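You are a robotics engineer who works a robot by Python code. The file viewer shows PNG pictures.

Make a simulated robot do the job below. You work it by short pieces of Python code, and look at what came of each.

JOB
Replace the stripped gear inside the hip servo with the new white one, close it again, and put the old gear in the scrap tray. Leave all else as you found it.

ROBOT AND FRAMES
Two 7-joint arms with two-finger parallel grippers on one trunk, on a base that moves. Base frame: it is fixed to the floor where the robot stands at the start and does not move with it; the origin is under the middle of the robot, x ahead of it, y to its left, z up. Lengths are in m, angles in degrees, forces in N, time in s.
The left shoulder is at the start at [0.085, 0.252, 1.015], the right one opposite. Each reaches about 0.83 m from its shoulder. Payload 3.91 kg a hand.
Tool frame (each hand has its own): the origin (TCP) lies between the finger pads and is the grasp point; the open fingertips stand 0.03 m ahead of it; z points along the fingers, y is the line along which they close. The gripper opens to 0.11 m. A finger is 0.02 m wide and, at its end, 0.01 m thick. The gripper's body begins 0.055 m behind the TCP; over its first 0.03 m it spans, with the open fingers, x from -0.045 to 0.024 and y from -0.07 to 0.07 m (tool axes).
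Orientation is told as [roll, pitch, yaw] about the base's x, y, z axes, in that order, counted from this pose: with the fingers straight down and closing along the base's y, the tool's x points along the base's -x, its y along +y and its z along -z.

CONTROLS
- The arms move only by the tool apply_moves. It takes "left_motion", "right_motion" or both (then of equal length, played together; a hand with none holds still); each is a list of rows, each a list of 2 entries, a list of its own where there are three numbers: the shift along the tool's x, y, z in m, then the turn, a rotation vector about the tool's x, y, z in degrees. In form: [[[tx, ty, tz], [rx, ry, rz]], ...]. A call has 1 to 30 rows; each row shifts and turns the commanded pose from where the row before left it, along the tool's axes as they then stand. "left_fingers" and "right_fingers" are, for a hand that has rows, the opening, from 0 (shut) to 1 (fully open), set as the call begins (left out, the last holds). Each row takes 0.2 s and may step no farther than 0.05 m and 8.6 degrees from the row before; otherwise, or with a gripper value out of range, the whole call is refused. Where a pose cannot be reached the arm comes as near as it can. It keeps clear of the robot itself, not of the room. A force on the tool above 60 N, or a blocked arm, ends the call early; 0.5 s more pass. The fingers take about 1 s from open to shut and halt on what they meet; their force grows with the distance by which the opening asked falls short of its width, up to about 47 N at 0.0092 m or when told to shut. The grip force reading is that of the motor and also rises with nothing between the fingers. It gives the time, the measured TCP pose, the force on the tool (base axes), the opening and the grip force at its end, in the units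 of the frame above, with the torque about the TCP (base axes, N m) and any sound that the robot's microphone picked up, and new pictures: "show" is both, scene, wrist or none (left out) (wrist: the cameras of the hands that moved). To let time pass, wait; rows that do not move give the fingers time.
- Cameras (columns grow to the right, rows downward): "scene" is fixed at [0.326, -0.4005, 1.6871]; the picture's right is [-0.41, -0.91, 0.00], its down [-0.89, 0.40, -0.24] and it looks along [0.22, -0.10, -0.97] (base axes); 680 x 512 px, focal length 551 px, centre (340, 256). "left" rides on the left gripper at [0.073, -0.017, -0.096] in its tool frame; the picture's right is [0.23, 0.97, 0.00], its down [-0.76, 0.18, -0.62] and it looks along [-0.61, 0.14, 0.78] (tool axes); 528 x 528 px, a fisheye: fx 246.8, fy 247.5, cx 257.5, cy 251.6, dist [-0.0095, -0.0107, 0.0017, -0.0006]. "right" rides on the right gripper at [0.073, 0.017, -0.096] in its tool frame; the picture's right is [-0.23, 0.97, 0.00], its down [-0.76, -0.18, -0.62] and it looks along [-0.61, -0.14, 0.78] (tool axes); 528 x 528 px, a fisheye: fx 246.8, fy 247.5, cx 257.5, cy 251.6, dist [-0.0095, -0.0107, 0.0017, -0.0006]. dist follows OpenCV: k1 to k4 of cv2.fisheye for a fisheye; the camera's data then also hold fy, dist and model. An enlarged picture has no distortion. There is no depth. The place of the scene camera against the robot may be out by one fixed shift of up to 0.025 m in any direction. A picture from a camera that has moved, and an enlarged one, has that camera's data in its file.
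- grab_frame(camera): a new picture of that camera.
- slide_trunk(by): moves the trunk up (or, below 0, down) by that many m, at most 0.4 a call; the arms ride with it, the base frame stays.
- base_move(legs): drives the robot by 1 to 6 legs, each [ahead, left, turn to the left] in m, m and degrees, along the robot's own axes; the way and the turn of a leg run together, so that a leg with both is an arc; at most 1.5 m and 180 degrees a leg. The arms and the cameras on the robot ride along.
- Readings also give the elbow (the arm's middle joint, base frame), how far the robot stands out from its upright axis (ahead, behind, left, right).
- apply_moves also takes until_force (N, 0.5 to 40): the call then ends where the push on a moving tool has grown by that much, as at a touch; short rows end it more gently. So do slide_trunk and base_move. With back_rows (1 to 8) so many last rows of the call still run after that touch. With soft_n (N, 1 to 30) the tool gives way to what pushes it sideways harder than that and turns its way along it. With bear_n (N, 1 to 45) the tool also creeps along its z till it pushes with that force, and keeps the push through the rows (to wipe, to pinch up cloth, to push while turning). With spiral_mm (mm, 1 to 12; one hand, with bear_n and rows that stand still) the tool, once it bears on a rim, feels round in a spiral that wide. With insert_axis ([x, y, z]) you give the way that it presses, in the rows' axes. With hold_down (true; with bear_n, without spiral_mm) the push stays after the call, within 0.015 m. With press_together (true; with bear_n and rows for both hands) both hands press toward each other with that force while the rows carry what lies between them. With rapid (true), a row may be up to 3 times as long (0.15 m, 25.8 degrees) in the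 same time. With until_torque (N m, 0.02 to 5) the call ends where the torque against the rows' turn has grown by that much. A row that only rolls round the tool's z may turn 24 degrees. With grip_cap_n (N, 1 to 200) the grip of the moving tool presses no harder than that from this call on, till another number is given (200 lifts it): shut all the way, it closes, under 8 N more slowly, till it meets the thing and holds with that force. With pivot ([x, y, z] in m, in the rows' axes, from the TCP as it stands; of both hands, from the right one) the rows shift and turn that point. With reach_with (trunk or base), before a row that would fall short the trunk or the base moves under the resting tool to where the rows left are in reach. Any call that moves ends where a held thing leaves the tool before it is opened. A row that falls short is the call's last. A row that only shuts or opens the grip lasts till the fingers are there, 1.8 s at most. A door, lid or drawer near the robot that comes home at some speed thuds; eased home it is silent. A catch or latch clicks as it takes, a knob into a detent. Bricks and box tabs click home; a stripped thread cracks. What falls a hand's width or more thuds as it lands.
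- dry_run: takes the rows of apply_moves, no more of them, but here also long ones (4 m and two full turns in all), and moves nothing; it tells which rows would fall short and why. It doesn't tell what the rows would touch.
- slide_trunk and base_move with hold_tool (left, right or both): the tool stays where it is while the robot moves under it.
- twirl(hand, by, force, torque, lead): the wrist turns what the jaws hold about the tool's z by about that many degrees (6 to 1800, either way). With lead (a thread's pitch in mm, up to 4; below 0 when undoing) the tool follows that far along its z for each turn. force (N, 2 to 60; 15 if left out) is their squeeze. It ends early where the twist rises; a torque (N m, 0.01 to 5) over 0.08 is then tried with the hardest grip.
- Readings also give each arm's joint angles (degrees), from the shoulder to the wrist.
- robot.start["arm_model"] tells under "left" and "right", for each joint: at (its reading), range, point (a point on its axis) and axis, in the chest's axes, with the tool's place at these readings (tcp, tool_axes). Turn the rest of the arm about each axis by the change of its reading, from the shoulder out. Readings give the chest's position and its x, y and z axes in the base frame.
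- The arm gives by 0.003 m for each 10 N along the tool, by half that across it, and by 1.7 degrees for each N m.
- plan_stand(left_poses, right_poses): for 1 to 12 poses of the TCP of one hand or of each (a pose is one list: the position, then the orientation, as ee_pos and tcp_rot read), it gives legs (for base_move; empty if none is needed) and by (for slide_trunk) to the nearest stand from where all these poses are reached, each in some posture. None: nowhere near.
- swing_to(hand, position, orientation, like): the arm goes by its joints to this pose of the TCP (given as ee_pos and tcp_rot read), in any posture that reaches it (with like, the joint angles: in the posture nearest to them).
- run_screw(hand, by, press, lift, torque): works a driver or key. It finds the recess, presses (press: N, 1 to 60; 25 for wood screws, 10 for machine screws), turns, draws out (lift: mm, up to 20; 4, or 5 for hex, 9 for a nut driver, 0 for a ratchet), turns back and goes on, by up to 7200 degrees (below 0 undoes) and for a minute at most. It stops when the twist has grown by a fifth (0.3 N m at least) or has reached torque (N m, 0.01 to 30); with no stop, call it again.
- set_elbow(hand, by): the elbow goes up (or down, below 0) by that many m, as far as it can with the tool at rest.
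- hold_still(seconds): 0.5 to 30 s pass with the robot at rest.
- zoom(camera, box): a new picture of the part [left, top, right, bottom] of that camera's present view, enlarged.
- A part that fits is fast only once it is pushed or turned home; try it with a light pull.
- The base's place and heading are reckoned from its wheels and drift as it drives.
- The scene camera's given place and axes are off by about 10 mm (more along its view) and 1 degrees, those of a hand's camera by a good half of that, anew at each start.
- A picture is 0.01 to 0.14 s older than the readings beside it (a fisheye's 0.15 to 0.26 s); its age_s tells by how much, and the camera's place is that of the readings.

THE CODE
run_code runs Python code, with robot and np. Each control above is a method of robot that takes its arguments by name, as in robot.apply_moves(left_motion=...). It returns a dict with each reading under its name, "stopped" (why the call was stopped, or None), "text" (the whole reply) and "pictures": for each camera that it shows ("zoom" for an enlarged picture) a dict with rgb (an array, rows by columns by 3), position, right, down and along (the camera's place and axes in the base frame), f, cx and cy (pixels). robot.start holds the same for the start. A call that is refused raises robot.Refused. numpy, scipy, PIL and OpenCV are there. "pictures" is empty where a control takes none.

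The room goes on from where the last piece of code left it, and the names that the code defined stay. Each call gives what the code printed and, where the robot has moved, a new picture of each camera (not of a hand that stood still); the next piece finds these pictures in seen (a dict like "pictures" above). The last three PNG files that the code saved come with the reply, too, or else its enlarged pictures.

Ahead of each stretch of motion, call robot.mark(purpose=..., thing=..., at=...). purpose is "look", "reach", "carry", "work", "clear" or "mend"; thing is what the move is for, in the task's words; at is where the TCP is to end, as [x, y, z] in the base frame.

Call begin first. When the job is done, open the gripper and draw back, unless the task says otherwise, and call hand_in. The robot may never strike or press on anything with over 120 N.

Request:
begin()

```text
The code runs in /workdir/runs/start0.
time: 0.0
left_ee_pos: [0.4242, -0.0797, 1.0146]
left_tcp_rot: [0.0, 0.0, 0.0]
left_wrist_force: [-0.7, -0.8, 0.3]
left_ft_torque: [-0.05, 0.0, 0.03]
left_grip_width: 0.11
left_grasp_force: 0.1
left_joint angles: [134.7, -3.6, -67.1, 85.3, -81.4, 112.7, -87.3]
left_elbow: [0.41, 0.2031, 1.0831]
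right_ee_pos: [0.3106, -0.3593, 1.0128]
right_tcp_rot: [-0.1, -0.2, 0.1]
right_wrist_force: [0.2, 0.2, -0.5]
right_ft_torque: [0.0, 0.03, 0.0]
right_grip_width: 0.11
right_grasp_force: 0.2
right_joint angles: [153.8, 82.2, -78.6, 132.9, 122.2, -115.2, 58.4]
right_elbow: [0.1471, -0.5786, 1.0575]
trunk travel left (down, up): [-0.275, 0.239]
robot x, y, heading: [0.0006, 0.0024, 0.2]
stands out: [0.487, 0.319, 0.312, 0.646]
chest position: [0.0691, -0.0016, 1.0268]
chest axes: [[0.82, 0.0, -0.5723], [0.0, 1.0, 0.0], [0.5723, 0.0, 0.82]]
at 0 s; pictures: scene, right, left
```

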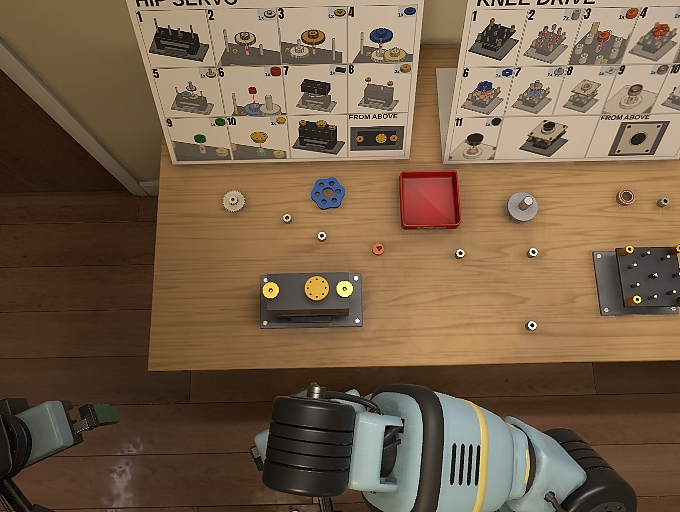

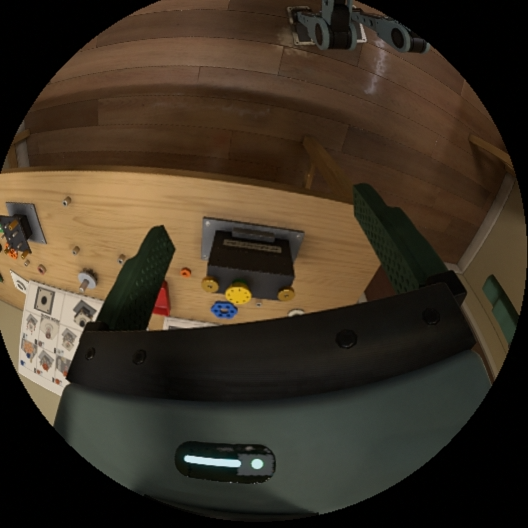

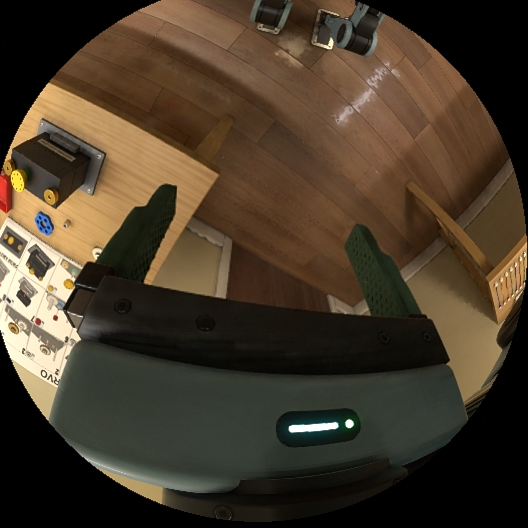

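```python
import os
print(os.getcwd())
print({k:(v if k not in('pictures','text') else None) for k,v in robot.start.items()})
for c,p in robot.start['pictures'].items():
    print(c,{k:v for k,v in p.items() if k!='rgb'})
from PIL import Image
def sv(p,name):
    Image.fromarray(p['rgb'] if isinstance(p,dict) else p).save(name)
z=robot.zoom(camera='scene',box=[130,0,280,112]); sv(z['pictures']['zoom'],'a.png')
print(z['text'])
z=robot.zoom(camera='scene',box=[270,0,430,112]); sv(z['pictures']['zoom'],'b.png')
z=robot.zoom(camera='scene',box=[150,55,300,167]); sv(z['pictures']['zoom'],'c.png')
```

```text
/workdir/runs/start0
{'stopped': None, 'text': None, 'time': 0.0, 'left_ee_pos': [0.4242, -0.0797, 1.0146], 'left_tcp_rot': [0.0, 0.0, 0.0], 'left_wrist_force': [-0.7, -0.8, 0.3], 'left_ft_torque': [-0.05, 0.0, 0.03], 'left_grip_width': 0.11, 'left_grasp_force': 0.1, 'left_joint angles': [134.7, -3.6, -67.1, 85.3, -81.4, 112.7, -87.3], 'left_elbow': [0.41, 0.2031, 1.0831], 'right_ee_pos': [0.3106, -0.3593, 1.0128], 'right_tcp_rot': [-0.1, -0.2, 0.1], 'right_wrist_force': [0.2, 0.2, -0.5], 'right_ft_torque': [0.0, 0.03, 0.0], 'right_grip_width': 0.11, 'right_grasp_force': 0.2, 'right_joint angles': [153.8, 82.2, -78.6, 132.9, 122.2, -115.2, 58.4], 'right_elbow': [0.1471, -0.5786, 1.0575], 'trunk travel left (down, up)': [-0.275, 0.239], 'robot x, y, heading': [0.0006, 0.0024, 0.2], 'stands out': [0.487, 0.319, 0.312, 0.646], 'chest position': [0.0691, -0.0016, 1.0268], 'chest axes': [[0.82, 0.0, -0.5723], [0.0, 1.0, 0.0], [0.5723, 0.0, 0.82]], 'pictures': None, 'arm_model': {'left': {'at': [134.69, -3.64, -67.12, 85.34, -81.36, 112.69, -87.29], 'range': [[-66.0, 170.0], [-23.0, 147.0], [-147.0, 147.0], [2.0, 144.0], [-164.0, 164.0], [-115.0, 115.0], [-172.0, 172.0]], 'point':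 [[0.02, 0.182, 0.0], [0.02, 0.252, 0.0], [0.0908, 0.2457, 0.0701], [0.2467, 0.2033, 0.2406], [0.2435, 0.113, 0.2897], [0.19, -0.0795, 0.3506], [0.2214, -0.0795, 0.3055]], 'axis': [[0.0, -1.0, 0.0], [-0.7032, 0.0, 0.711], [-0.7095, 0.0635, -0.7018], [0.6304, -0.3879, -0.6724], [0.2562, 0.9216, -0.2915], [0.8192, -0.0469, 0.5715], [-0.5722, -0.0001, 0.8201]], 'slides': [False, False, False, False, False, False, False], 'tcp': [0.2987, -0.0795, 0.1948], 'tool_axes': [[-0.8201, -0.0004, -0.5722], [-0.0004, 1.0, -0.0002], [0.5722, 0.0001, -0.8201]]}, 'right': {'at': [153.83, 82.19, -78.65, 132.95, 122.22, -115.16, 58.43], 'range': [[-66.0, 170.0], [-23.0, 147.0], [-147.0, 147.0], [2.0, 144.0], [-164.0, 164.0], [-115.0, 115.0], [-172.0, 172.0]], 'point': [[0.02, -0.182, 0.0], [0.02, -0.252, 0.0], [0.026, -0.3509, 0.0122], [0.0475, -0.5777, 0.0693], [0.0681, -0.5208, 0.1524], [0.0981, -0.3595, 0.2816], [0.1297, -0.3596, 0.2366]], 'axis': [[0.0, -1.0, 0.0], [0.8975, 0.0, -0.4411], [0.0599, -0.9907, 0.1219], [-0.9659, -0.0267, 0.2575], [0.1435, 0.7725, 0.6186], [0.6972, -0.5226, 0.4907], [0.5746, -0.0018, -0.8184]], 'slides': [False, False, False, False, False, False, False], 'tcp': [0.2072, -0.3598, 0.1261], 'tool_axes': [[-0.8184, -0.0011, -0.5746], [0.0001, 1.0, -0.0022], [0.5746, -0.0018, -0.8184]]}}}
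scene {'position': array([ 0.326 , -0.4005,  1.6871]), 'right': array([-0.4111, -0.9116,  0.    ]), 'down': array([-0.8859,  0.3994, -0.2359]), 'along': array([ 0.2151, -0.097 , -0.9718]), 'f': 550.7, 'cx': 340.0, 'cy': 256.0, 'age_s': 0.101}
right {'position': array([ 0.237 , -0.3433,  1.1073]), 'right': array([ 0.2259,  0.9742, -0.001 ]), 'down': array([ 0.76  , -0.1756,  0.6257]), 'along': array([ 0.6094, -0.1421, -0.7801]), 'f': 246.8, 'cx': 257.5, 'cy': 251.6, 'fy': 247.5, 'dist': array([-0.0095, -0.0107,  0.0017, -0.0006]), 'model': 'fisheye', 'age_s': 0.232}
left {'position': array([ 0.3522, -0.0964,  1.1115]), 'right': array([-2.278e-01,  9.737e-01, -5.000e-04]), 'down': array([0.7619, 0.1786, 0.6225]), 'along': array([ 0.6062,  0.1415, -0.7825]), 'f': 246.8, 'cx': 257.5, 'cy': 251.6, 'fy': 247.5, 'dist': array([-0.0095, -0.0107,  0.0017, -0.0006]), 'model': 'fisheye', 'age_s': 0.257}
4.53 times; it has an f, cx and cy of its own
at 0 s; pictures: a.png, b.png, c.png
```

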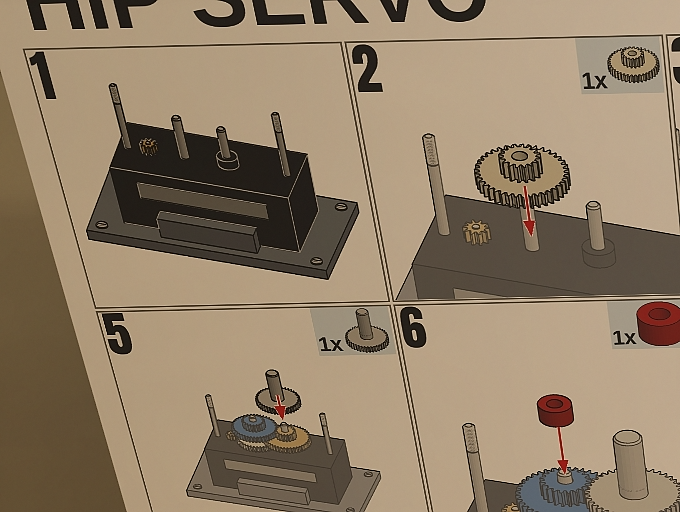

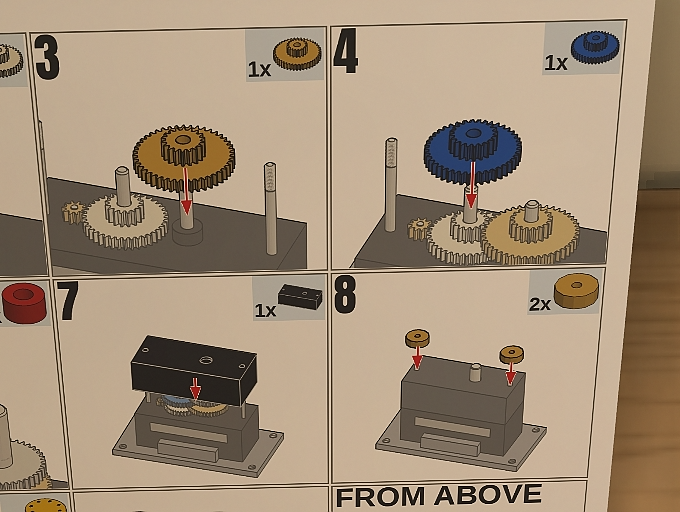

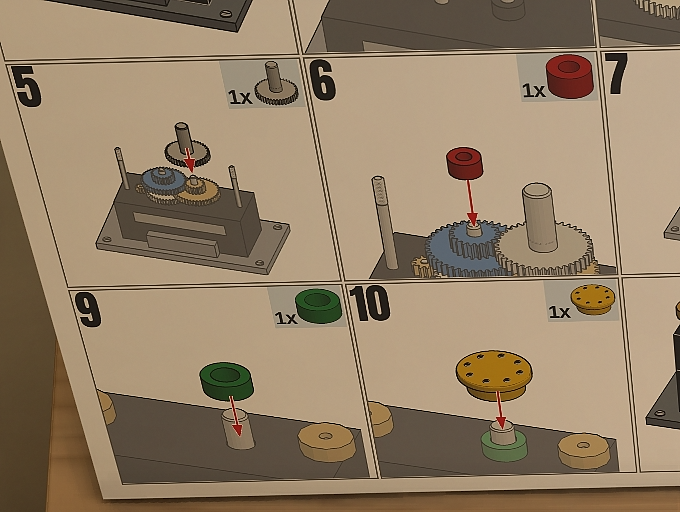

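```python
z=robot.zoom(camera='scene',box=[280,85,420,175]); sv(z['pictures']['zoom'],'a.png')
z=robot.zoom(camera='scene',box=[250,250,375,344]); sv(z['pictures']['zoom'],'b.png'); zs1=z['pictures']['zoom']
print({k:v for k,v in zs1.items() if k!='rgb'})
z=robot.zoom(camera='scene',box=[200,160,360,270]); sv(z['pictures']['zoom'],'c.png'); zs2=z['pictures']['zoom']
```

```text
{'position': array([ 0.326 , -0.4005,  1.6871]), 'right': array([-0.4111, -0.9116,  0.    ]), 'down': array([-0.8859,  0.3994, -0.2359]), 'along': array([ 0.2151, -0.097 , -0.9718]), 'f': 2995.9, 'cx': 489.6, 'cy': 33.0, 'age_s': 0.101}
at 0 s; pictures: a.png, b.png, c.png
```

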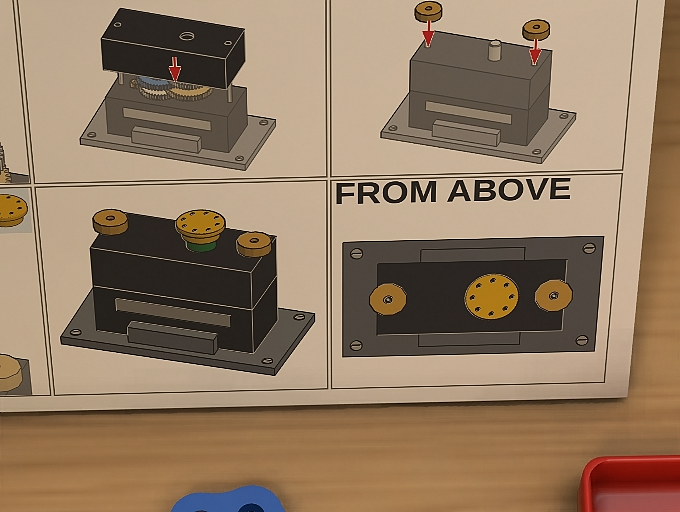

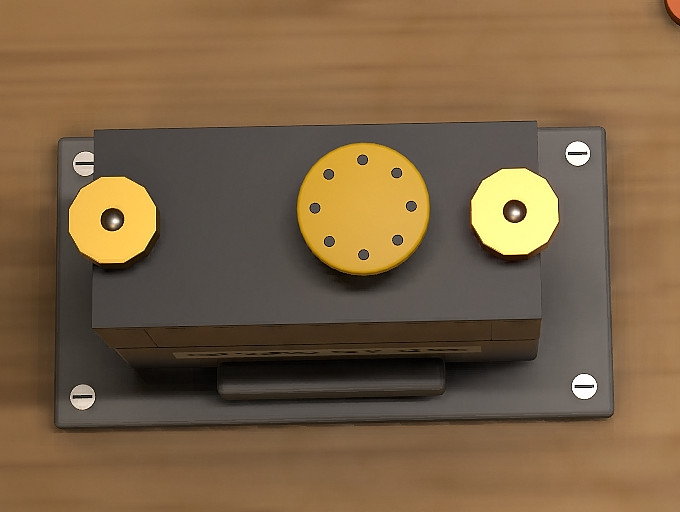

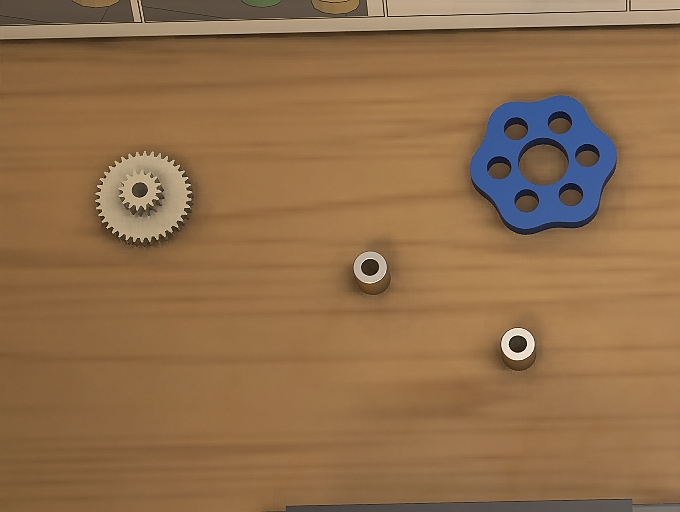

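```python
z=robot.zoom(camera='right',box=[190,205,320,335]); sv(z['pictures']['zoom'],'a.png'); zr=z['pictures']['zoom']
print({k:v for k,v in zr.items() if k!='rgb'})
z=robot.zoom(camera='left',box=[0,110,120,240]); sv(z['pictures']['zoom'],'b.png'); zl=z['pictures']['zoom']
print({k:v for k,v in zl.items() if k!='rgb'})
z=robot.zoom(camera='scene',box=[360,160,560,290]); sv(z['pictures']['zoom'],'c.png'); zs3=z['pictures']['zoom']
```

```text
{'position': array([ 0.237 , -0.3433,  1.1073]), 'right': array([ 0.2259,  0.9742, -0.001 ]), 'down': array([ 0.76  , -0.1756,  0.6257]), 'along': array([ 0.6094, -0.1421, -0.7801]), 'f': 937.5, 'cx': 274.5, 'cy': 186.6, 'age_s': 0.232}
{'position': array([ 0.3522, -0.0964,  1.1115]), 'right': array([-2.278e-01,  9.737e-01, -5.000e-04]), 'down': array([0.7619, 0.1786, 0.6225]), 'along': array([ 0.6062,  0.1415, -0.7825]), 'f': 252.4, 'cx': 541.1, 'cy': 541.1, 'age_s': 0.257}
at 0 s; pictures: a.png, b.png, c.png
```

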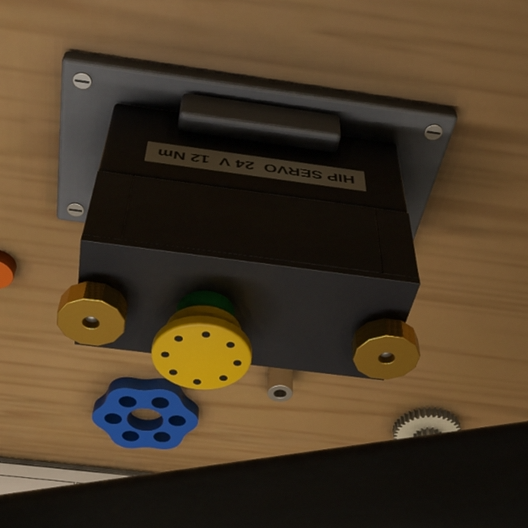

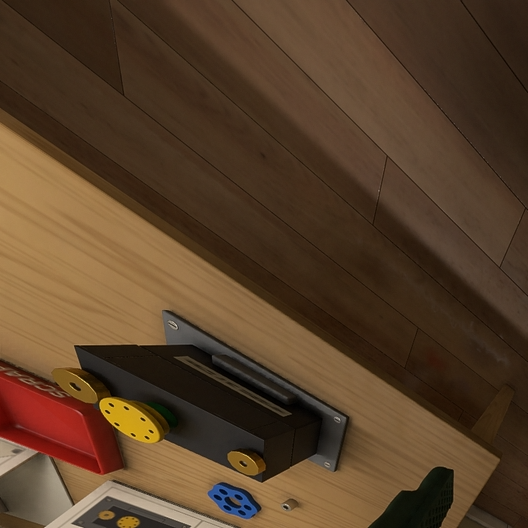

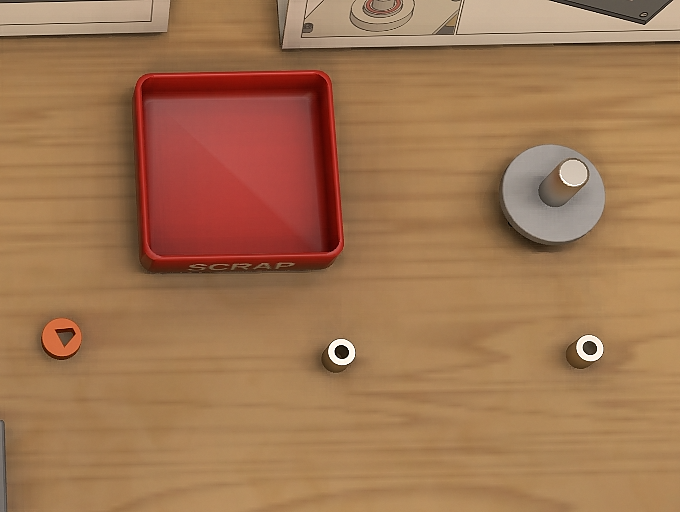

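```python
import cv2
from scipy.spatial.transform import Rotation as Rot
np.set_printoptions(precision=4,suppress=True,linewidth=150)
def ray(p,uv):
    u,v=uv
    if p.get('model')=='fisheye':
        K=np.array([[p['f'],0,p['cx']],[0,p['fy'],p['cy']],[0,0,1.]])
        x,y=cv2.fisheye.undistortPoints(np.array([[[u,v]]],float),K,np.array(p['dist'],float))[0,0]
    else:
        x,y=(u-p['cx'])/p['f'],(v-p['cy'])/p['f']
    d=x*np.array(p['right'])+y*np.array(p['down'])+np.array(p['along'])
    return np.array(p['position'],float),d/np.linalg.norm(d)
def proj(p,X):
    d=np.array(X,float)-p['position']
    c=np.array([d@p['right'],d@p['down'],d@p['along']])
    if p.get('model')=='fisheye':
        r=np.hypot(c[0],c[1]); th=np.arctan2(r,c[2]); k=p['dist']
        td=th*(1+k[0]*th**2+k[1]*th**4+k[2]*th**6+k[3]*th**8)
        return np.array([p['f']*td*c[0]/r+p['cx'],p['fy']*td*c[1]/r+p['cy']])
    return np.array([p['f']*c[0]/c[2]+p['cx'],p['f']*c[1]/c[2]+p['cy']])
def tri(obs):
    A=np.zeros((3,3));b=np.zeros(3);rs=[ray(p,uv) for p,uv in obs]
    for o,d in rs:
        M=np.eye(3)-np.outer(d,d);A+=M;b+=M@o
    X=np.linalg.solve(A,b)
    return X,[round(float(np.linalg.norm(np.cross(X-o,d)))*1000,1) for o,d in rs]
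def onz(p,uv,z):
    o,d=ray(p,uv);return o+d*(z-o[2])/d[2]
F={'nutL':[(113,219),(386,357),(245,461)],'nutR':[(515,211),(91,322),(76,386)],'horn':[(363,207),(201,358),(130,420)],
'sNL':[(82,397),(433,132),(337,421)],'sNR':[(584,386),(82,81),(173,325)],'sFR':[(577,153),(75,209),None],'sFL':[(84,163),None,(328,463)],
'cNR':[(541,319),(80,240),(75,346)],'cNL':[(92,328),(420,284),(264,438)],'cFL':[(93,129),(383,379),(268,482)]}
for k,v in F.items():
    obs=[(p,uv) for p,uv in zip([zs1,zr,zl],v) if uv]
    print(k,tri(obs), 'hands',tri(obs[1:]) if len(obs)==3 else None,'s+r',tri(obs[:2]))
```

```text
nutL (array([ 0.5069, -0.3629,  0.8696]), [5.8, 4.2, 4.6]) hands (array([ 0.5127, -0.3633,  0.8669]), [2.5, 2.5]) s+r (array([ 0.4992, -0.3644,  0.8814]), [1.5, 1.5])
nutR (array([ 0.4642, -0.4653,  0.8706]), [6.9, 3.2, 4.8]) hands (array([ 0.47  , -0.467 ,  0.8678]), [1.1, 1.1]) s+r (array([ 0.4576, -0.464 ,  0.8804]), [3.2, 3.2])
horn (array([ 0.4799, -0.4271,  0.8814]), [6.2, 3.4, 4.6]) hands (array([ 0.4857, -0.4284,  0.8786]), [1.6, 1.6]) s+r (array([ 0.473 , -0.4268,  0.8915]), [2.4, 2.4])
sNL (array([ 0.4821, -0.3292,  0.7721]), [6.9, 2.1, 5.5]) hands (array([ 0.4887, -0.3297,  0.767 ]), [0.2, 0.2]) s+r (array([ 0.473 , -0.3315,  0.7877]), [1.1, 1.1])
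sNR (array([ 0.4226, -0.4708,  0.7702]), [7.2, 3.2, 4.5]) hands (array([ 0.4276, -0.4721,  0.7669]), [0.5, 0.5]) s+r (array([ 0.4162, -0.4685,  0.7848]), [3.5, 3.5])
sFR (array([ 0.4825, -0.497 ,  0.781 ]), [3.3, 3.3]) hands None s+r (array([ 0.4825, -0.497 ,  0.781 ]), [3.3, 3.3])
sFL (array([ 0.5476, -0.3579,  0.7662]), [3.9, 3.9]) hands None s+r (array([ 0.5476, -0.3579,  0.7662]), [3.9, 3.9])
cNR (array([ 0.436 , -0.4609,  0.8578]), [7.2, 3.1, 5.2]) hands (array([ 0.4422, -0.4633,  0.854 ]), [0.8, 0.8]) s+r (array([ 0.4291, -0.4591,  0.8695]), [3.1, 3.1])
cNL (array([ 0.4835, -0.3455,  0.8583]), [5.9, 3.9, 4.4]) hands (array([ 0.4891, -0.3458,  0.8553]), [2.1, 2.1]) s+r (array([ 0.4757, -0.3474,  0.8711]), [1.1, 1.1])
cFL (array([ 0.5373, -0.3668,  0.8543]), [6.6, 4.6, 5.5]) hands (array([ 0.5452, -0.3681,  0.8501]), [2.7, 2.7]) s+r (array([ 0.528 , -0.3687,  0.8674]), [1.3, 1.3])
at 0 s; pictures: none, as the robot has not moved
```

```python
R0=np.diag([-1.,1,-1])
def rpy2R(rpy): return Rot.from_euler('xyz',rpy,degrees=True).as_matrix()@R0
def R2rpy(R): return Rot.from_matrix(R@R0.T).as_euler('xyz',degrees=True)
last=dict(robot.start)
def pose(r=None,h='right'):
    r=r or last
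    return np.array(r[h+'_ee_pos'],float),rpy2R(r[h+'_tcp_rot'])
def rows_from(poses,start):
    p,R=start;rows=[]
    for q,Q in poses:
        rows.append([list(map(float,R.T@(q-p))),list(map(float,Rot.from_matrix(R.T@Q).as_rotvec(degrees=True)))])
        p,R=q,Q
    return rows
for yaw in (67,-113,-23):
    ps=[(np.array(q),rpy2R([0,0,yaw])) for q in [(0.485,-0.428,0.98),(0.485,-0.428,0.89),(0.50,-0.39,0.84),(0.5,-0.39,0.95),(0.34,-0.62,0.95),(0.34,-0.62,0.79),(0.34,-0.62,0.95),(0.54,-0.24,0.95),(0.54,-0.24,0.79),(0.68,-0.36,0.79),(0.68,-0.36,0.95),(0.55,-0.66,0.82)]]
    d=robot.dry_run(right_motion=rows_from(ps,pose()))
    print(yaw,d['text'])
z=robot.zoom(camera='right',box=[70,200,210,340]); sv(z['pictures']['zoom'],'a.png')
z=robot.zoom(camera='right',box=[330,170,480,320]); sv(z['pictures']['zoom'],'b.png')
z=robot.zoom(camera='scene',box=[20,370,140,460]); sv(z['pictures']['zoom'],'c.png')
```

```text
67 every row is in reach
-113 every row is in reach
-23 every row is in reach
at 0 s; pictures: scene, a.png, b.png, c.png
```

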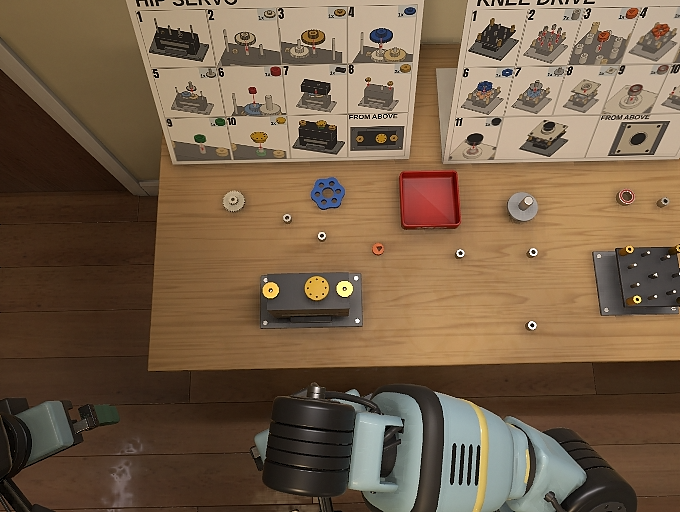

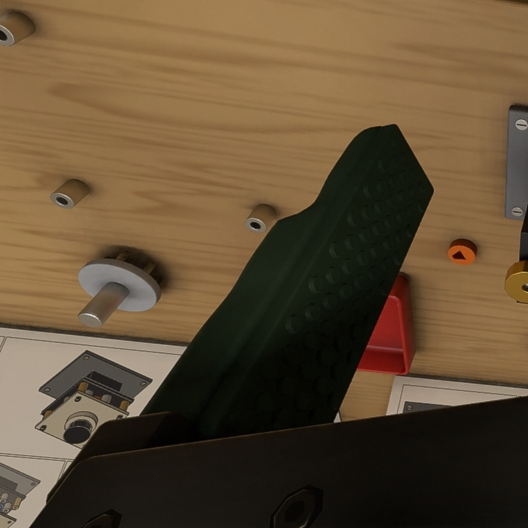

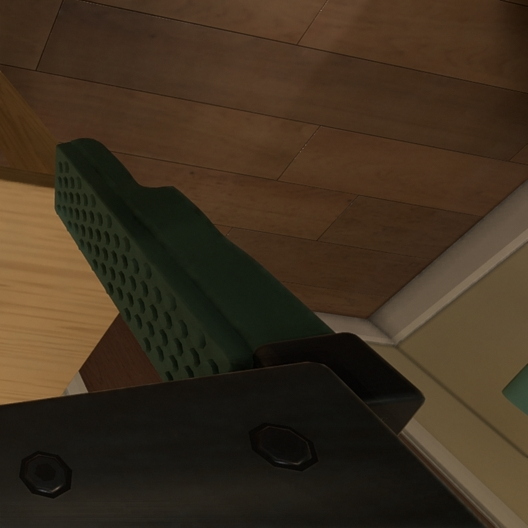

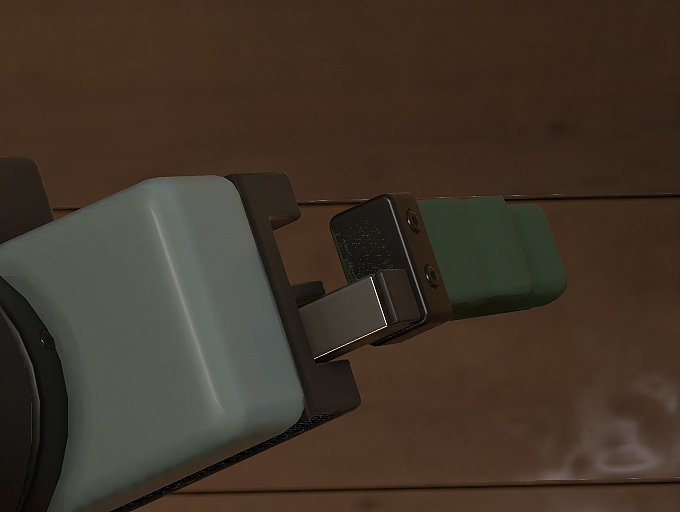

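```python
from scipy.spatial.transform import Slerp
import pickle
LOG=[]
def upd(r):
    global last
    last=r; return r
def brief(r,h='right'):
    print('t',r['time'],'pos',r[h+'_ee_pos'],'rot',r[h+'_tcp_rot'],'F',r[h+'_wrist_force'],'T',r[h+'_ft_torque'],'w',r[h+'_grip_width'],'gf',r[h+'_grasp_force'],'stop',r['stopped'])
    extra=[l for l in r['text'].split('\n') if not any(l.startswith(s) for s in('left_','right_','time','trunk','robot x','stands','chest'))]
    if extra: print('  ',' | '.join(extra))
def path(wps,start,vmax=0.04,rmax=7.5,blend=0.025,v0=0.012,v1=0.006):
    # wps: list of (pos, rpy); rounded corners, eased ends
    P=[start[0]]+[np.array(w[0],float) for w in wps]
    Rs=[start[1]]+[rpy2R(w[1] if np.ndim(w[1]) else [0,0,w[1]]) for w in wps]
    L=[np.linalg.norm(P[i+1]-P[i]) for i in range(len(P)-1)]
    S=Slerp(np.arange(len(P)),Rot.from_matrix(np.array(Rs)))
    pts=[];us=[]
    def lin(u):
        i=min(int(u),len(L)-1);return P[i]+(u-i)*(P[i+1]-P[i])
    b=[0]+[min(blend,L[i-1]*0.5,L[i]*0.5) for i in range(1,len(L))]+[0]
    for i in range(len(L)):
        ua=i+(b[i]/L[i] if L[i]>1e-9 else 0);ub=i+1-(b[i+1]/L[i] if L[i]>1e-9 else 0)
        for u in np.linspace(ua,ub,60): pts.append(lin(u));us.append(u)
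        if i<len(L)-1 and b[i+1]>0:
            uc=i+1+b[i+1]/L[i+1];A,B,C=lin(ub),P[i+1],lin(uc)
            for t in np.linspace(0,1,30)[1:-1]:
                pts.append((1-t)**2*A+2*t*(1-t)*B+t*t*C);us.append(ub+t*(uc-ub))
    pts=np.array(pts);us=np.clip(np.array(us),0,len(L));RR=S(us)
    dl=np.linalg.norm(np.diff(pts,axis=0),axis=1);da=np.degrees((RR[:-1].inv()*RR[1:]).magnitude())
    ds=np.maximum(dl,da*vmax/rmax)+1e-12;s=np.r_[0,np.cumsum(ds)]
    sm=(s[1:]+s[:-1])/2
    v=np.minimum(vmax,np.minimum(np.sqrt(v0**2+0.024*sm),np.sqrt(v1**2+0.018*(s[-1]-sm))))
    t=np.r_[0,np.cumsum(ds/v)];n=max(1,int(np.ceil(t[-1])))
    tt=np.linspace(0,t[-1],n+1)[1:]
    q=np.stack([np.interp(tt,t,pts[:,k]) for k in range(3)],1);Q=S(np.clip(np.interp(tt,t,us),0,len(L))).as_matrix()
    return list(zip(q,Q))
def go(wps,w=None,still=0,pre=0,pk={},**kw):
    st=pose();rows=[[[0,0,0],[0,0,0]]]*pre+rows_from(path(wps,st,**pk),st)+[[[0,0,0],[0,0,0]]]*still
    if w is not None: kw['right_fingers']=float(w/0.11)
    assert len(rows)<=30,len(rows)
    r=upd(robot.apply_moves(right_motion=rows,**kw));brief(r);return r
def snap(box=None,cam='right',name=None):
    r=robot.zoom(camera=cam,box=[float(b) for b in box]) if box is not None else robot.grab_frame(camera=cam)
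    p=dict(list(r['pictures'].values())[0]);p['tcp']=pose(last,'right' if cam!='left' else 'left');p['w']=last['right_grip_width'];p['cam']=cam
    LOG.append(p)
    if name: sv(p,name)
    return p
zr['tcp']=pose();zl['tcp']=pose(h='left')
f0=snap()
g0a=snap([120,205,200,285]);g0b=snap([330,165,410,245]);zr2=snap([180,205,310,335])
robot.mark(purpose='reach',thing='yellow horn of the hip servo',at=[0.485,-0.428,0.96])
r=go([((0.485,-0.428,0.96),67)],w=0.06)
print(r['right_joint angles'],r['right_elbow'],r['chest position'])
f1=snap(name='a.png')
print(proj(f1,(0.4857,-0.4284,0.8786)))
```

```text
t 2.9 pos [0.4842, -0.4285, 0.9591] rot [-0.2, -0.1, 66.8] F [0.2, 1.0, -0.5] T [0.02, 0.01, -0.02] w 0.0603 gf 0.1 stop None
   right joints allow a turn about the tool's z of: [200.0, -130.0]
[136.9, 70.4, -82.6, 100.4, 97.6, -107.5, -35.4] [0.219, -0.5543, 1.0508] [0.0684, -0.0006, 1.0303]
[258.0519 186.222 ]
at 3 s; pictures: scene, right, a.png
```

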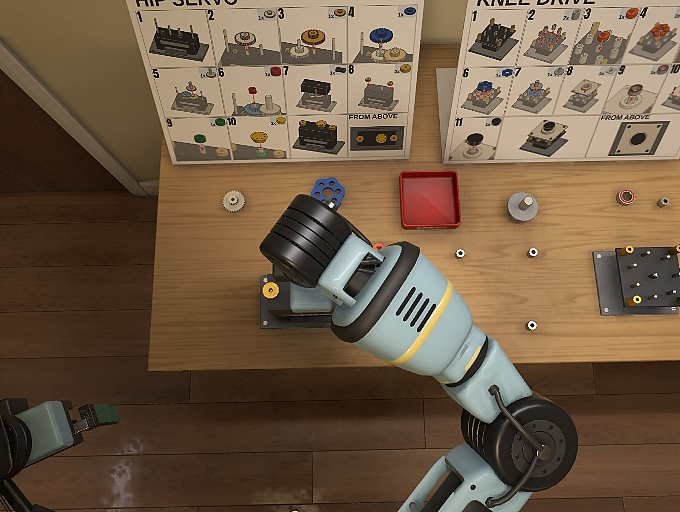

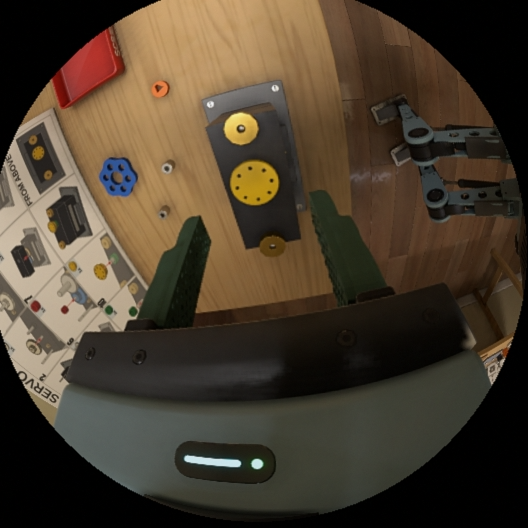

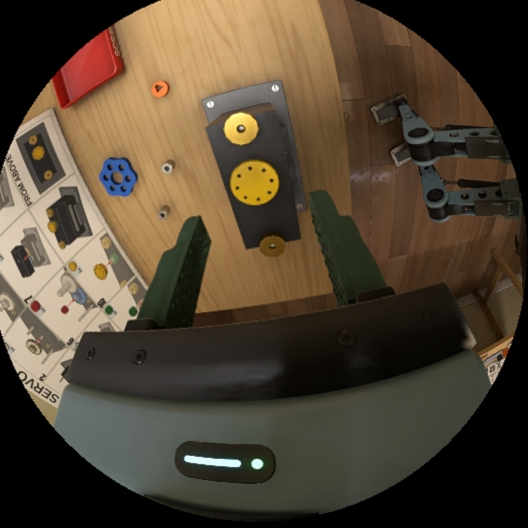

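```python
def up(p,name,k=2):
    im=Image.fromarray(p['rgb']);im.resize((im.width*k,im.height*k),Image.LANCZOS).save(name)
z1=snap([160,70,350,260]);up(z1,'a.png')
z1b=snap([175,175,345,275]);up(z1b,'b.png')
up(zr2,'c.png')
for p in (z1,z1b,zr2): print(p['rgb'].shape,p['f'],p['cx'],p['cy'])
for p in (f0,f1):
    t,R=p['tcp'];print(R.T@(p['position']-t),R.T@p['right'],R.T@p['down'],R.T@p['along'])
```

```text
(528, 528, 3) 511.0 271.8 507.4
(528, 528, 3) 708.6 255.4 347.7
(528, 528, 3) 934.8 317.2 186.1
[ 0.0732  0.016  -0.0948] [-0.2276  0.9738  0.0001] [-0.7619 -0.178  -0.6227] [-0.6064 -0.1418  0.7825]
[ 0.0737  0.0159 -0.0952] [-0.2259  0.9742  0.0009] [-0.7616 -0.1761 -0.6236] [-0.6073 -0.1416  0.7818]
at 3 s; pictures: a.png, b.png, c.png
```

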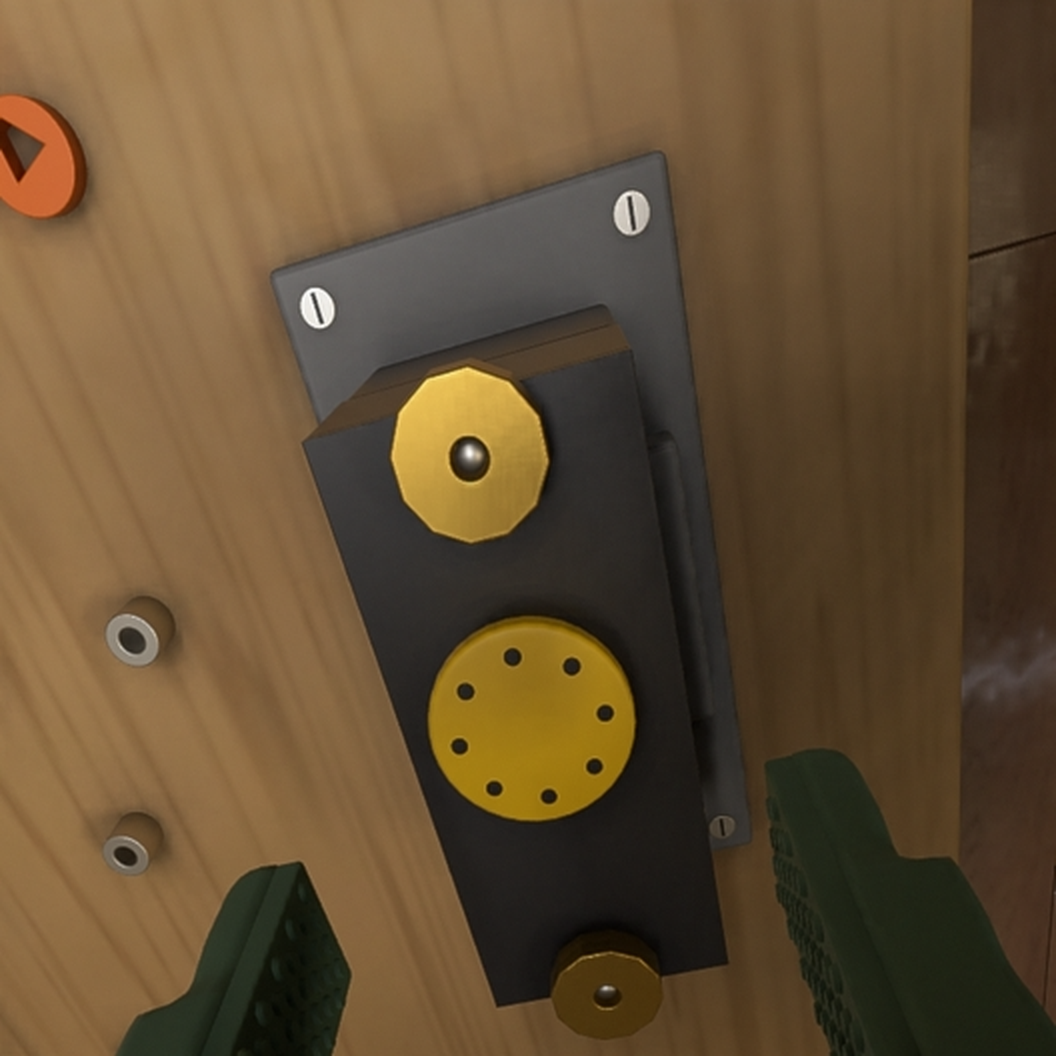

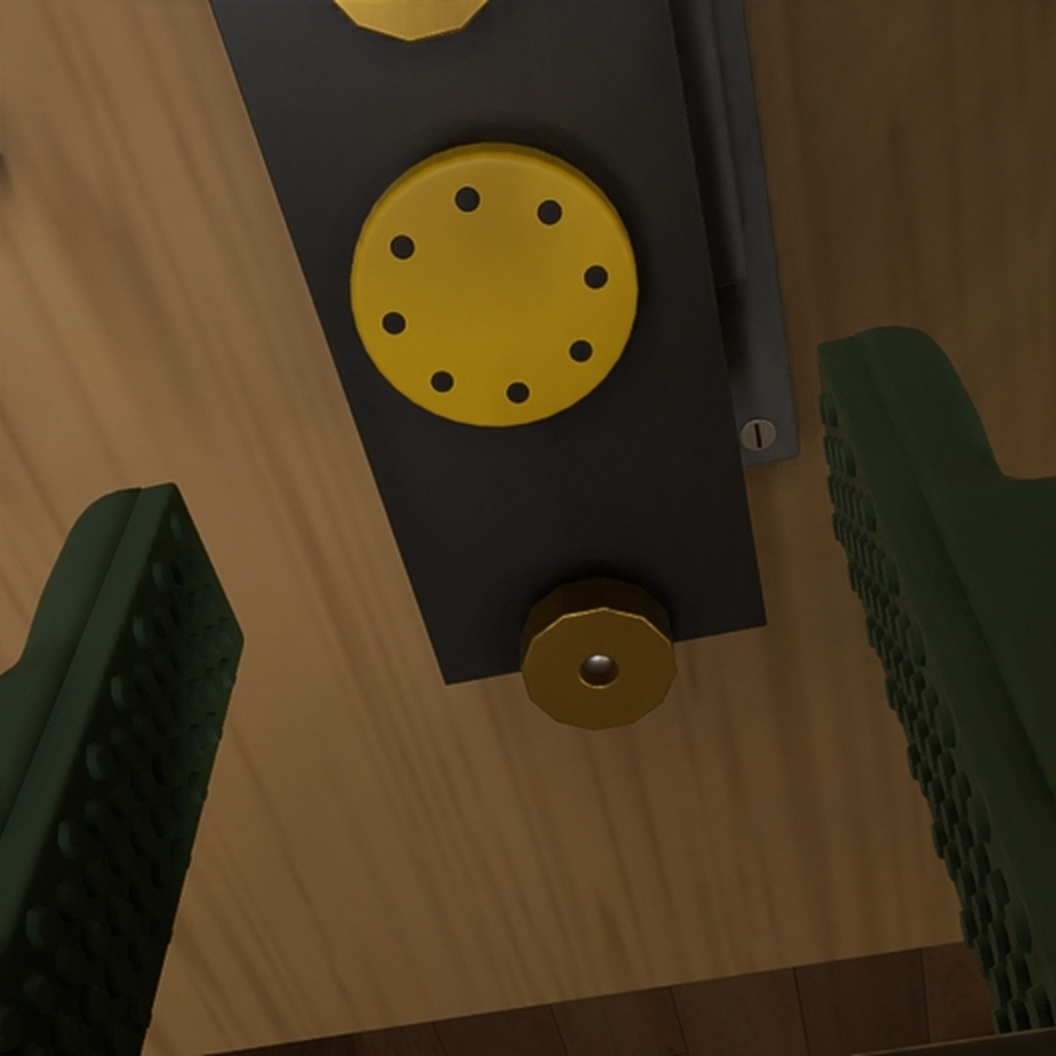

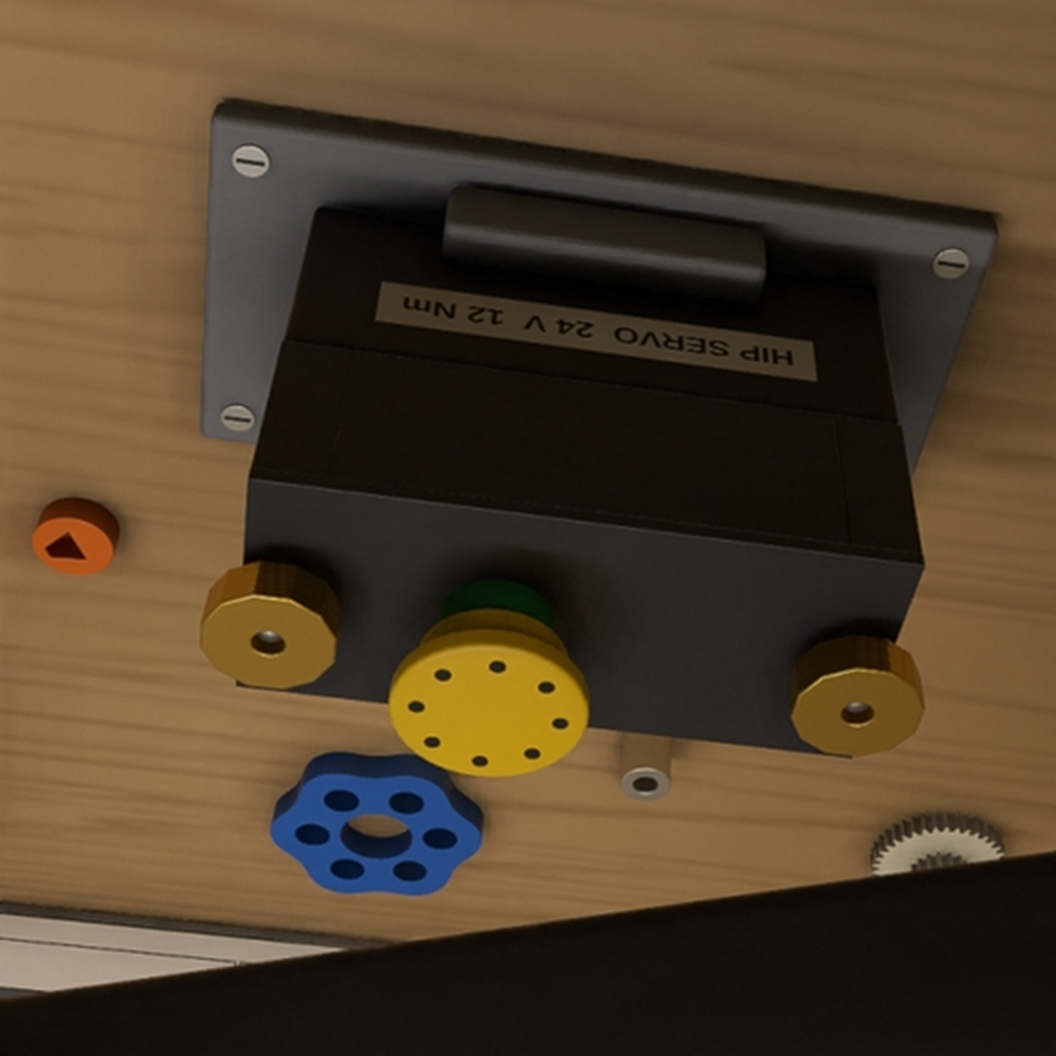

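```python
from scipy.optimize import least_squares
def h2(uv,k=2): return ((uv[0]+.5)/k,(uv[1]+.5)/k)
OBS=[]
def add(p,cam,d,k=2):
    p['cam']=cam
    for n,uv in d.items(): OBS.append((p,n,h2(uv,k)))
add(z1,'right',dict(sNR=(631,213),sFR=(317,308),sNL=(722,826),nutR=(469,458),nutL=(607,996),h0=(512,657),h1=(571,666),h2=(605,713),h3=(594,766),h4=(548,796),h5=(494,788),h6=(459,746),h7=(465,691),cNR=(632,349),cFR=(303,442),cFL=(497,1006),cNL=(727,963),spA=(132,640),spB=(126,856)))
add(z1b,'right',dict(sNL=(758,434),nutL=(598,670),h0=(467,199),h1=(549,212),h2=(595,277),h3=(580,351),h4=(517,392),h5=(442,381),h6=(394,323),h7=(402,247),cFL=(445,685),cNL=(766,624)))
add(zr2,'right',dict(sNR=(250,161),sNL=(951,264),sFR=(237,417),nutR=(267,641),nutL=(857,712),h2=(497,666),h3=(546,687),h4=(560,723),h5=(532,753),h6=(480,761),h7=(432,742),h0=(416,706),h1=(443,675),cNR=(249,477),cNL=(923,565),cFR=(236,685),cFL=(851,757),spB=(645,783)))
add(zs1,'scene',dict(nutL=(113,219),nutR=(515,211),sNL=(82,397),sNR=(584,386),sFR=(577,153),sFL=(84,163),cNR=(541,319),cNL=(92,328),cFL=(93,129),cFR=(537,121),h0=(411,206),h1=(397,240),h2=(363,254),h3=(329,241),h4=(315,208),h5=(328,174),h6=(362,160),h7=(396,173)),1)
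add(zs2,'scene',dict(spA=(518,344),spB=(370,267)),1)
add(zl,'left',dict(nutL=(245,461),nutR=(76,386),sNL=(337,421),sNR=(173,325),sFL=(328,463),cNR=(75,346),cNL=(264,438),cFL=(268,482)),1)
CAL={c:np.zeros(6) for c in('right','left','scene')}
def cor(p,cal=None):
    c=(cal or CAL)[p['cam']];M=np.array([p['right'],p['down'],p['along']]).T
    U,_,Vt=np.linalg.svd(M);M=U@Vt
    M2=M@Rot.from_rotvec(c[3:]).as_matrix();q=dict(p)
    q['position']=p['position']+M@c[:3];q['right'],q['down'],q['along']=M2.T;return q
PT={}
def BA(groups=(),extra=None):
    names=sorted({n for _,n,_ in OBS if sum(1 for o in OBS if o[1]==n)>1})
    X0=[PT[n] if n in PT else tri([(p,uv) for p,m,uv in OBS if m==n])[0] for n in names]
    def unpack(x): return {c:x[6*i:6*i+6] for i,c in enumerate(CAL)},{n:x[18+3*i:21+3*i] for i,n in enumerate(names)}
    def res(x):
        cal,P=unpack(x);r=[];cc={}
        for p,n,uv in OBS:
            if n not in P: continue
            if id(p) not in cc: cc[id(p)]=cor(p,cal)
            r+=list((proj(cc[id(p)],P[n])-uv)/(0.7 if p['cam']=='right' else 1.2))
        for c,s in(('right',1),('left',1),('scene',2.5)): r+=list(cal[c][:3]/(0.004*s))+list(cal[c][3:]/np.radians(0.5*s))
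        for g in groups:
            zz=np.array([P[n][2] for n in g]);r+=list((zz-zz.mean())/0.0001)
        if extra: r+=list(extra(cal,P))
        return np.array(r)
    s=least_squares(res,np.r_[np.concatenate([CAL[c] for c in CAL]),np.concatenate(X0)],x_scale=0.001,loss='soft_l1')
    cal,P=unpack(s.x);CAL.update(cal);PT.update(P)
    sd=np.sqrt(np.diag(np.linalg.inv(s.jac.T@s.jac)))
    print('rms',np.sqrt(np.mean(s.fun**2)),'max',abs(s.fun).max())
    for i,c in enumerate(CAL): print(c,CAL[c][:3]*1000,np.degrees(CAL[c][3:]),'sd',sd[6*i:6*i+3]*1000)
    return P,{n:sd[18+3*i:21+3*i] for i,n in enumerate(names)}
GR=[['sNL','sNR','sFL','sFR'],['cNL','cNR','cFL','cFR'],['nutL','nutR'],['h%d'%i for i in range(8)],['spA','spB']]
P,sd=BA(GR)
for n in P: print(n,P[n],sd[n]*1000)
print('horn',np.mean([P['h%d'%i] for i in range(8)],0))
def intool(p,uv,z,k=2):
    o,d=ray(cor(p),h2(uv,k));t,R=p['tcp'];o=R.T@(o-t);d=R.T@d;return o+d*(z-o[2])/d[2]
for uv in((175,484),(243,640),(818,346)): print(intool(z1b,uv,0.03))
```

```text
rms 0.5001792440417985 max 4.140404030358364
right [-0.065   0.1548  4.109 ] [-0.3735 -0.1928 -0.1175] sd [1.6975 2.793  3.0248]
left [-4.6299  2.4222 -1.7056] [-0.5557  0.0251  0.2532] sd [2.7945 3.3604 3.2905]
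scene [-3.203  -9.5522  4.4488] [ 0.2612 -0.1699 -0.303 ] sd [2.8756 2.8791 6.1713]
cFL [ 0.5444 -0.3701  0.8566] [1.1204 1.0303 4.0746]
cFR [ 0.4957 -0.4856  0.8566] [1.5937 1.7625 4.0759]
cNL [ 0.4923 -0.3486  0.8566] [0.7278 0.7156 4.0721]
cNR [ 0.4438 -0.4637  0.8566] [1.3978 1.5695 4.0741]
h0 [ 0.4835 -0.4422  0.8805] [1.2775 1.4202 4.019 ]
h1 [ 0.4764 -0.4351  0.8805] [1.2185 1.3559 4.0187]
h2 [ 0.4765 -0.425   0.8805] [1.1527 1.2701 4.0184]
h3 [ 0.4836 -0.418   0.8806] [1.1207 1.2174 4.0181]
h4 [ 0.4937 -0.418   0.8805] [1.147  1.2302 4.0181]
h5 [ 0.5007 -0.4251  0.8805] [1.213  1.2988 4.0184]
h6 [ 0.5007 -0.4351  0.8806] [1.2755 1.3811 4.0188]
h7 [ 0.4936 -0.4423  0.8806] [1.3007 1.4308 4.0191]
nutL [ 0.5155 -0.3658  0.8696] [0.9282 0.8952 4.04  ]
nutR [ 0.4724 -0.4685  0.8696] [1.4353 1.616  4.0429]
sFL [ 0.5577 -0.3601  0.7683] [1.2144 1.0984 4.4196]
sFR [ 0.4982 -0.502   0.7683] [1.7183 1.8435 4.4191]
sNL [ 0.4905 -0.3321  0.7684] [0.6498 0.6367 4.4174]
sNR [ 0.431  -0.4739  0.7683] [1.4712 1.6076 4.4187]
spA [ 0.5884 -0.4779  0.7761] [1.9691 1.8805 4.5082]
spB [ 0.6424 -0.4359  0.7761] [2.112  1.8546 4.5067]
horn [ 0.4886 -0.4301  0.8805]
[ 0.0087 -0.034   0.03  ]
[-0.0111 -0.034   0.03  ]
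[0.0091 0.0294 0.03  ]
at 3 s; pictures: none, as the robot has not moved
```

```python
g1a=snap([165,200,225,260]);g1b=snap([290,175,350,235])
def mont(ps,name,k=1):
    ims=[p['rgb'] if isinstance(p,dict) else p for p in ps]
    im=Image.fromarray(np.concatenate(ims,1));im.resize((im.width*k,im.height*k),Image.LANCZOS).save(name)
def bright(p,g=0.6): return (255*(p['rgb']/255.)**g).astype(np.uint8)
mont([bright(g0a),bright(g0b)],'a.png');mont([bright(g1a),bright(g1b)],'b.png')
```

```text
at 3 s; pictures: a.png, b.png
```

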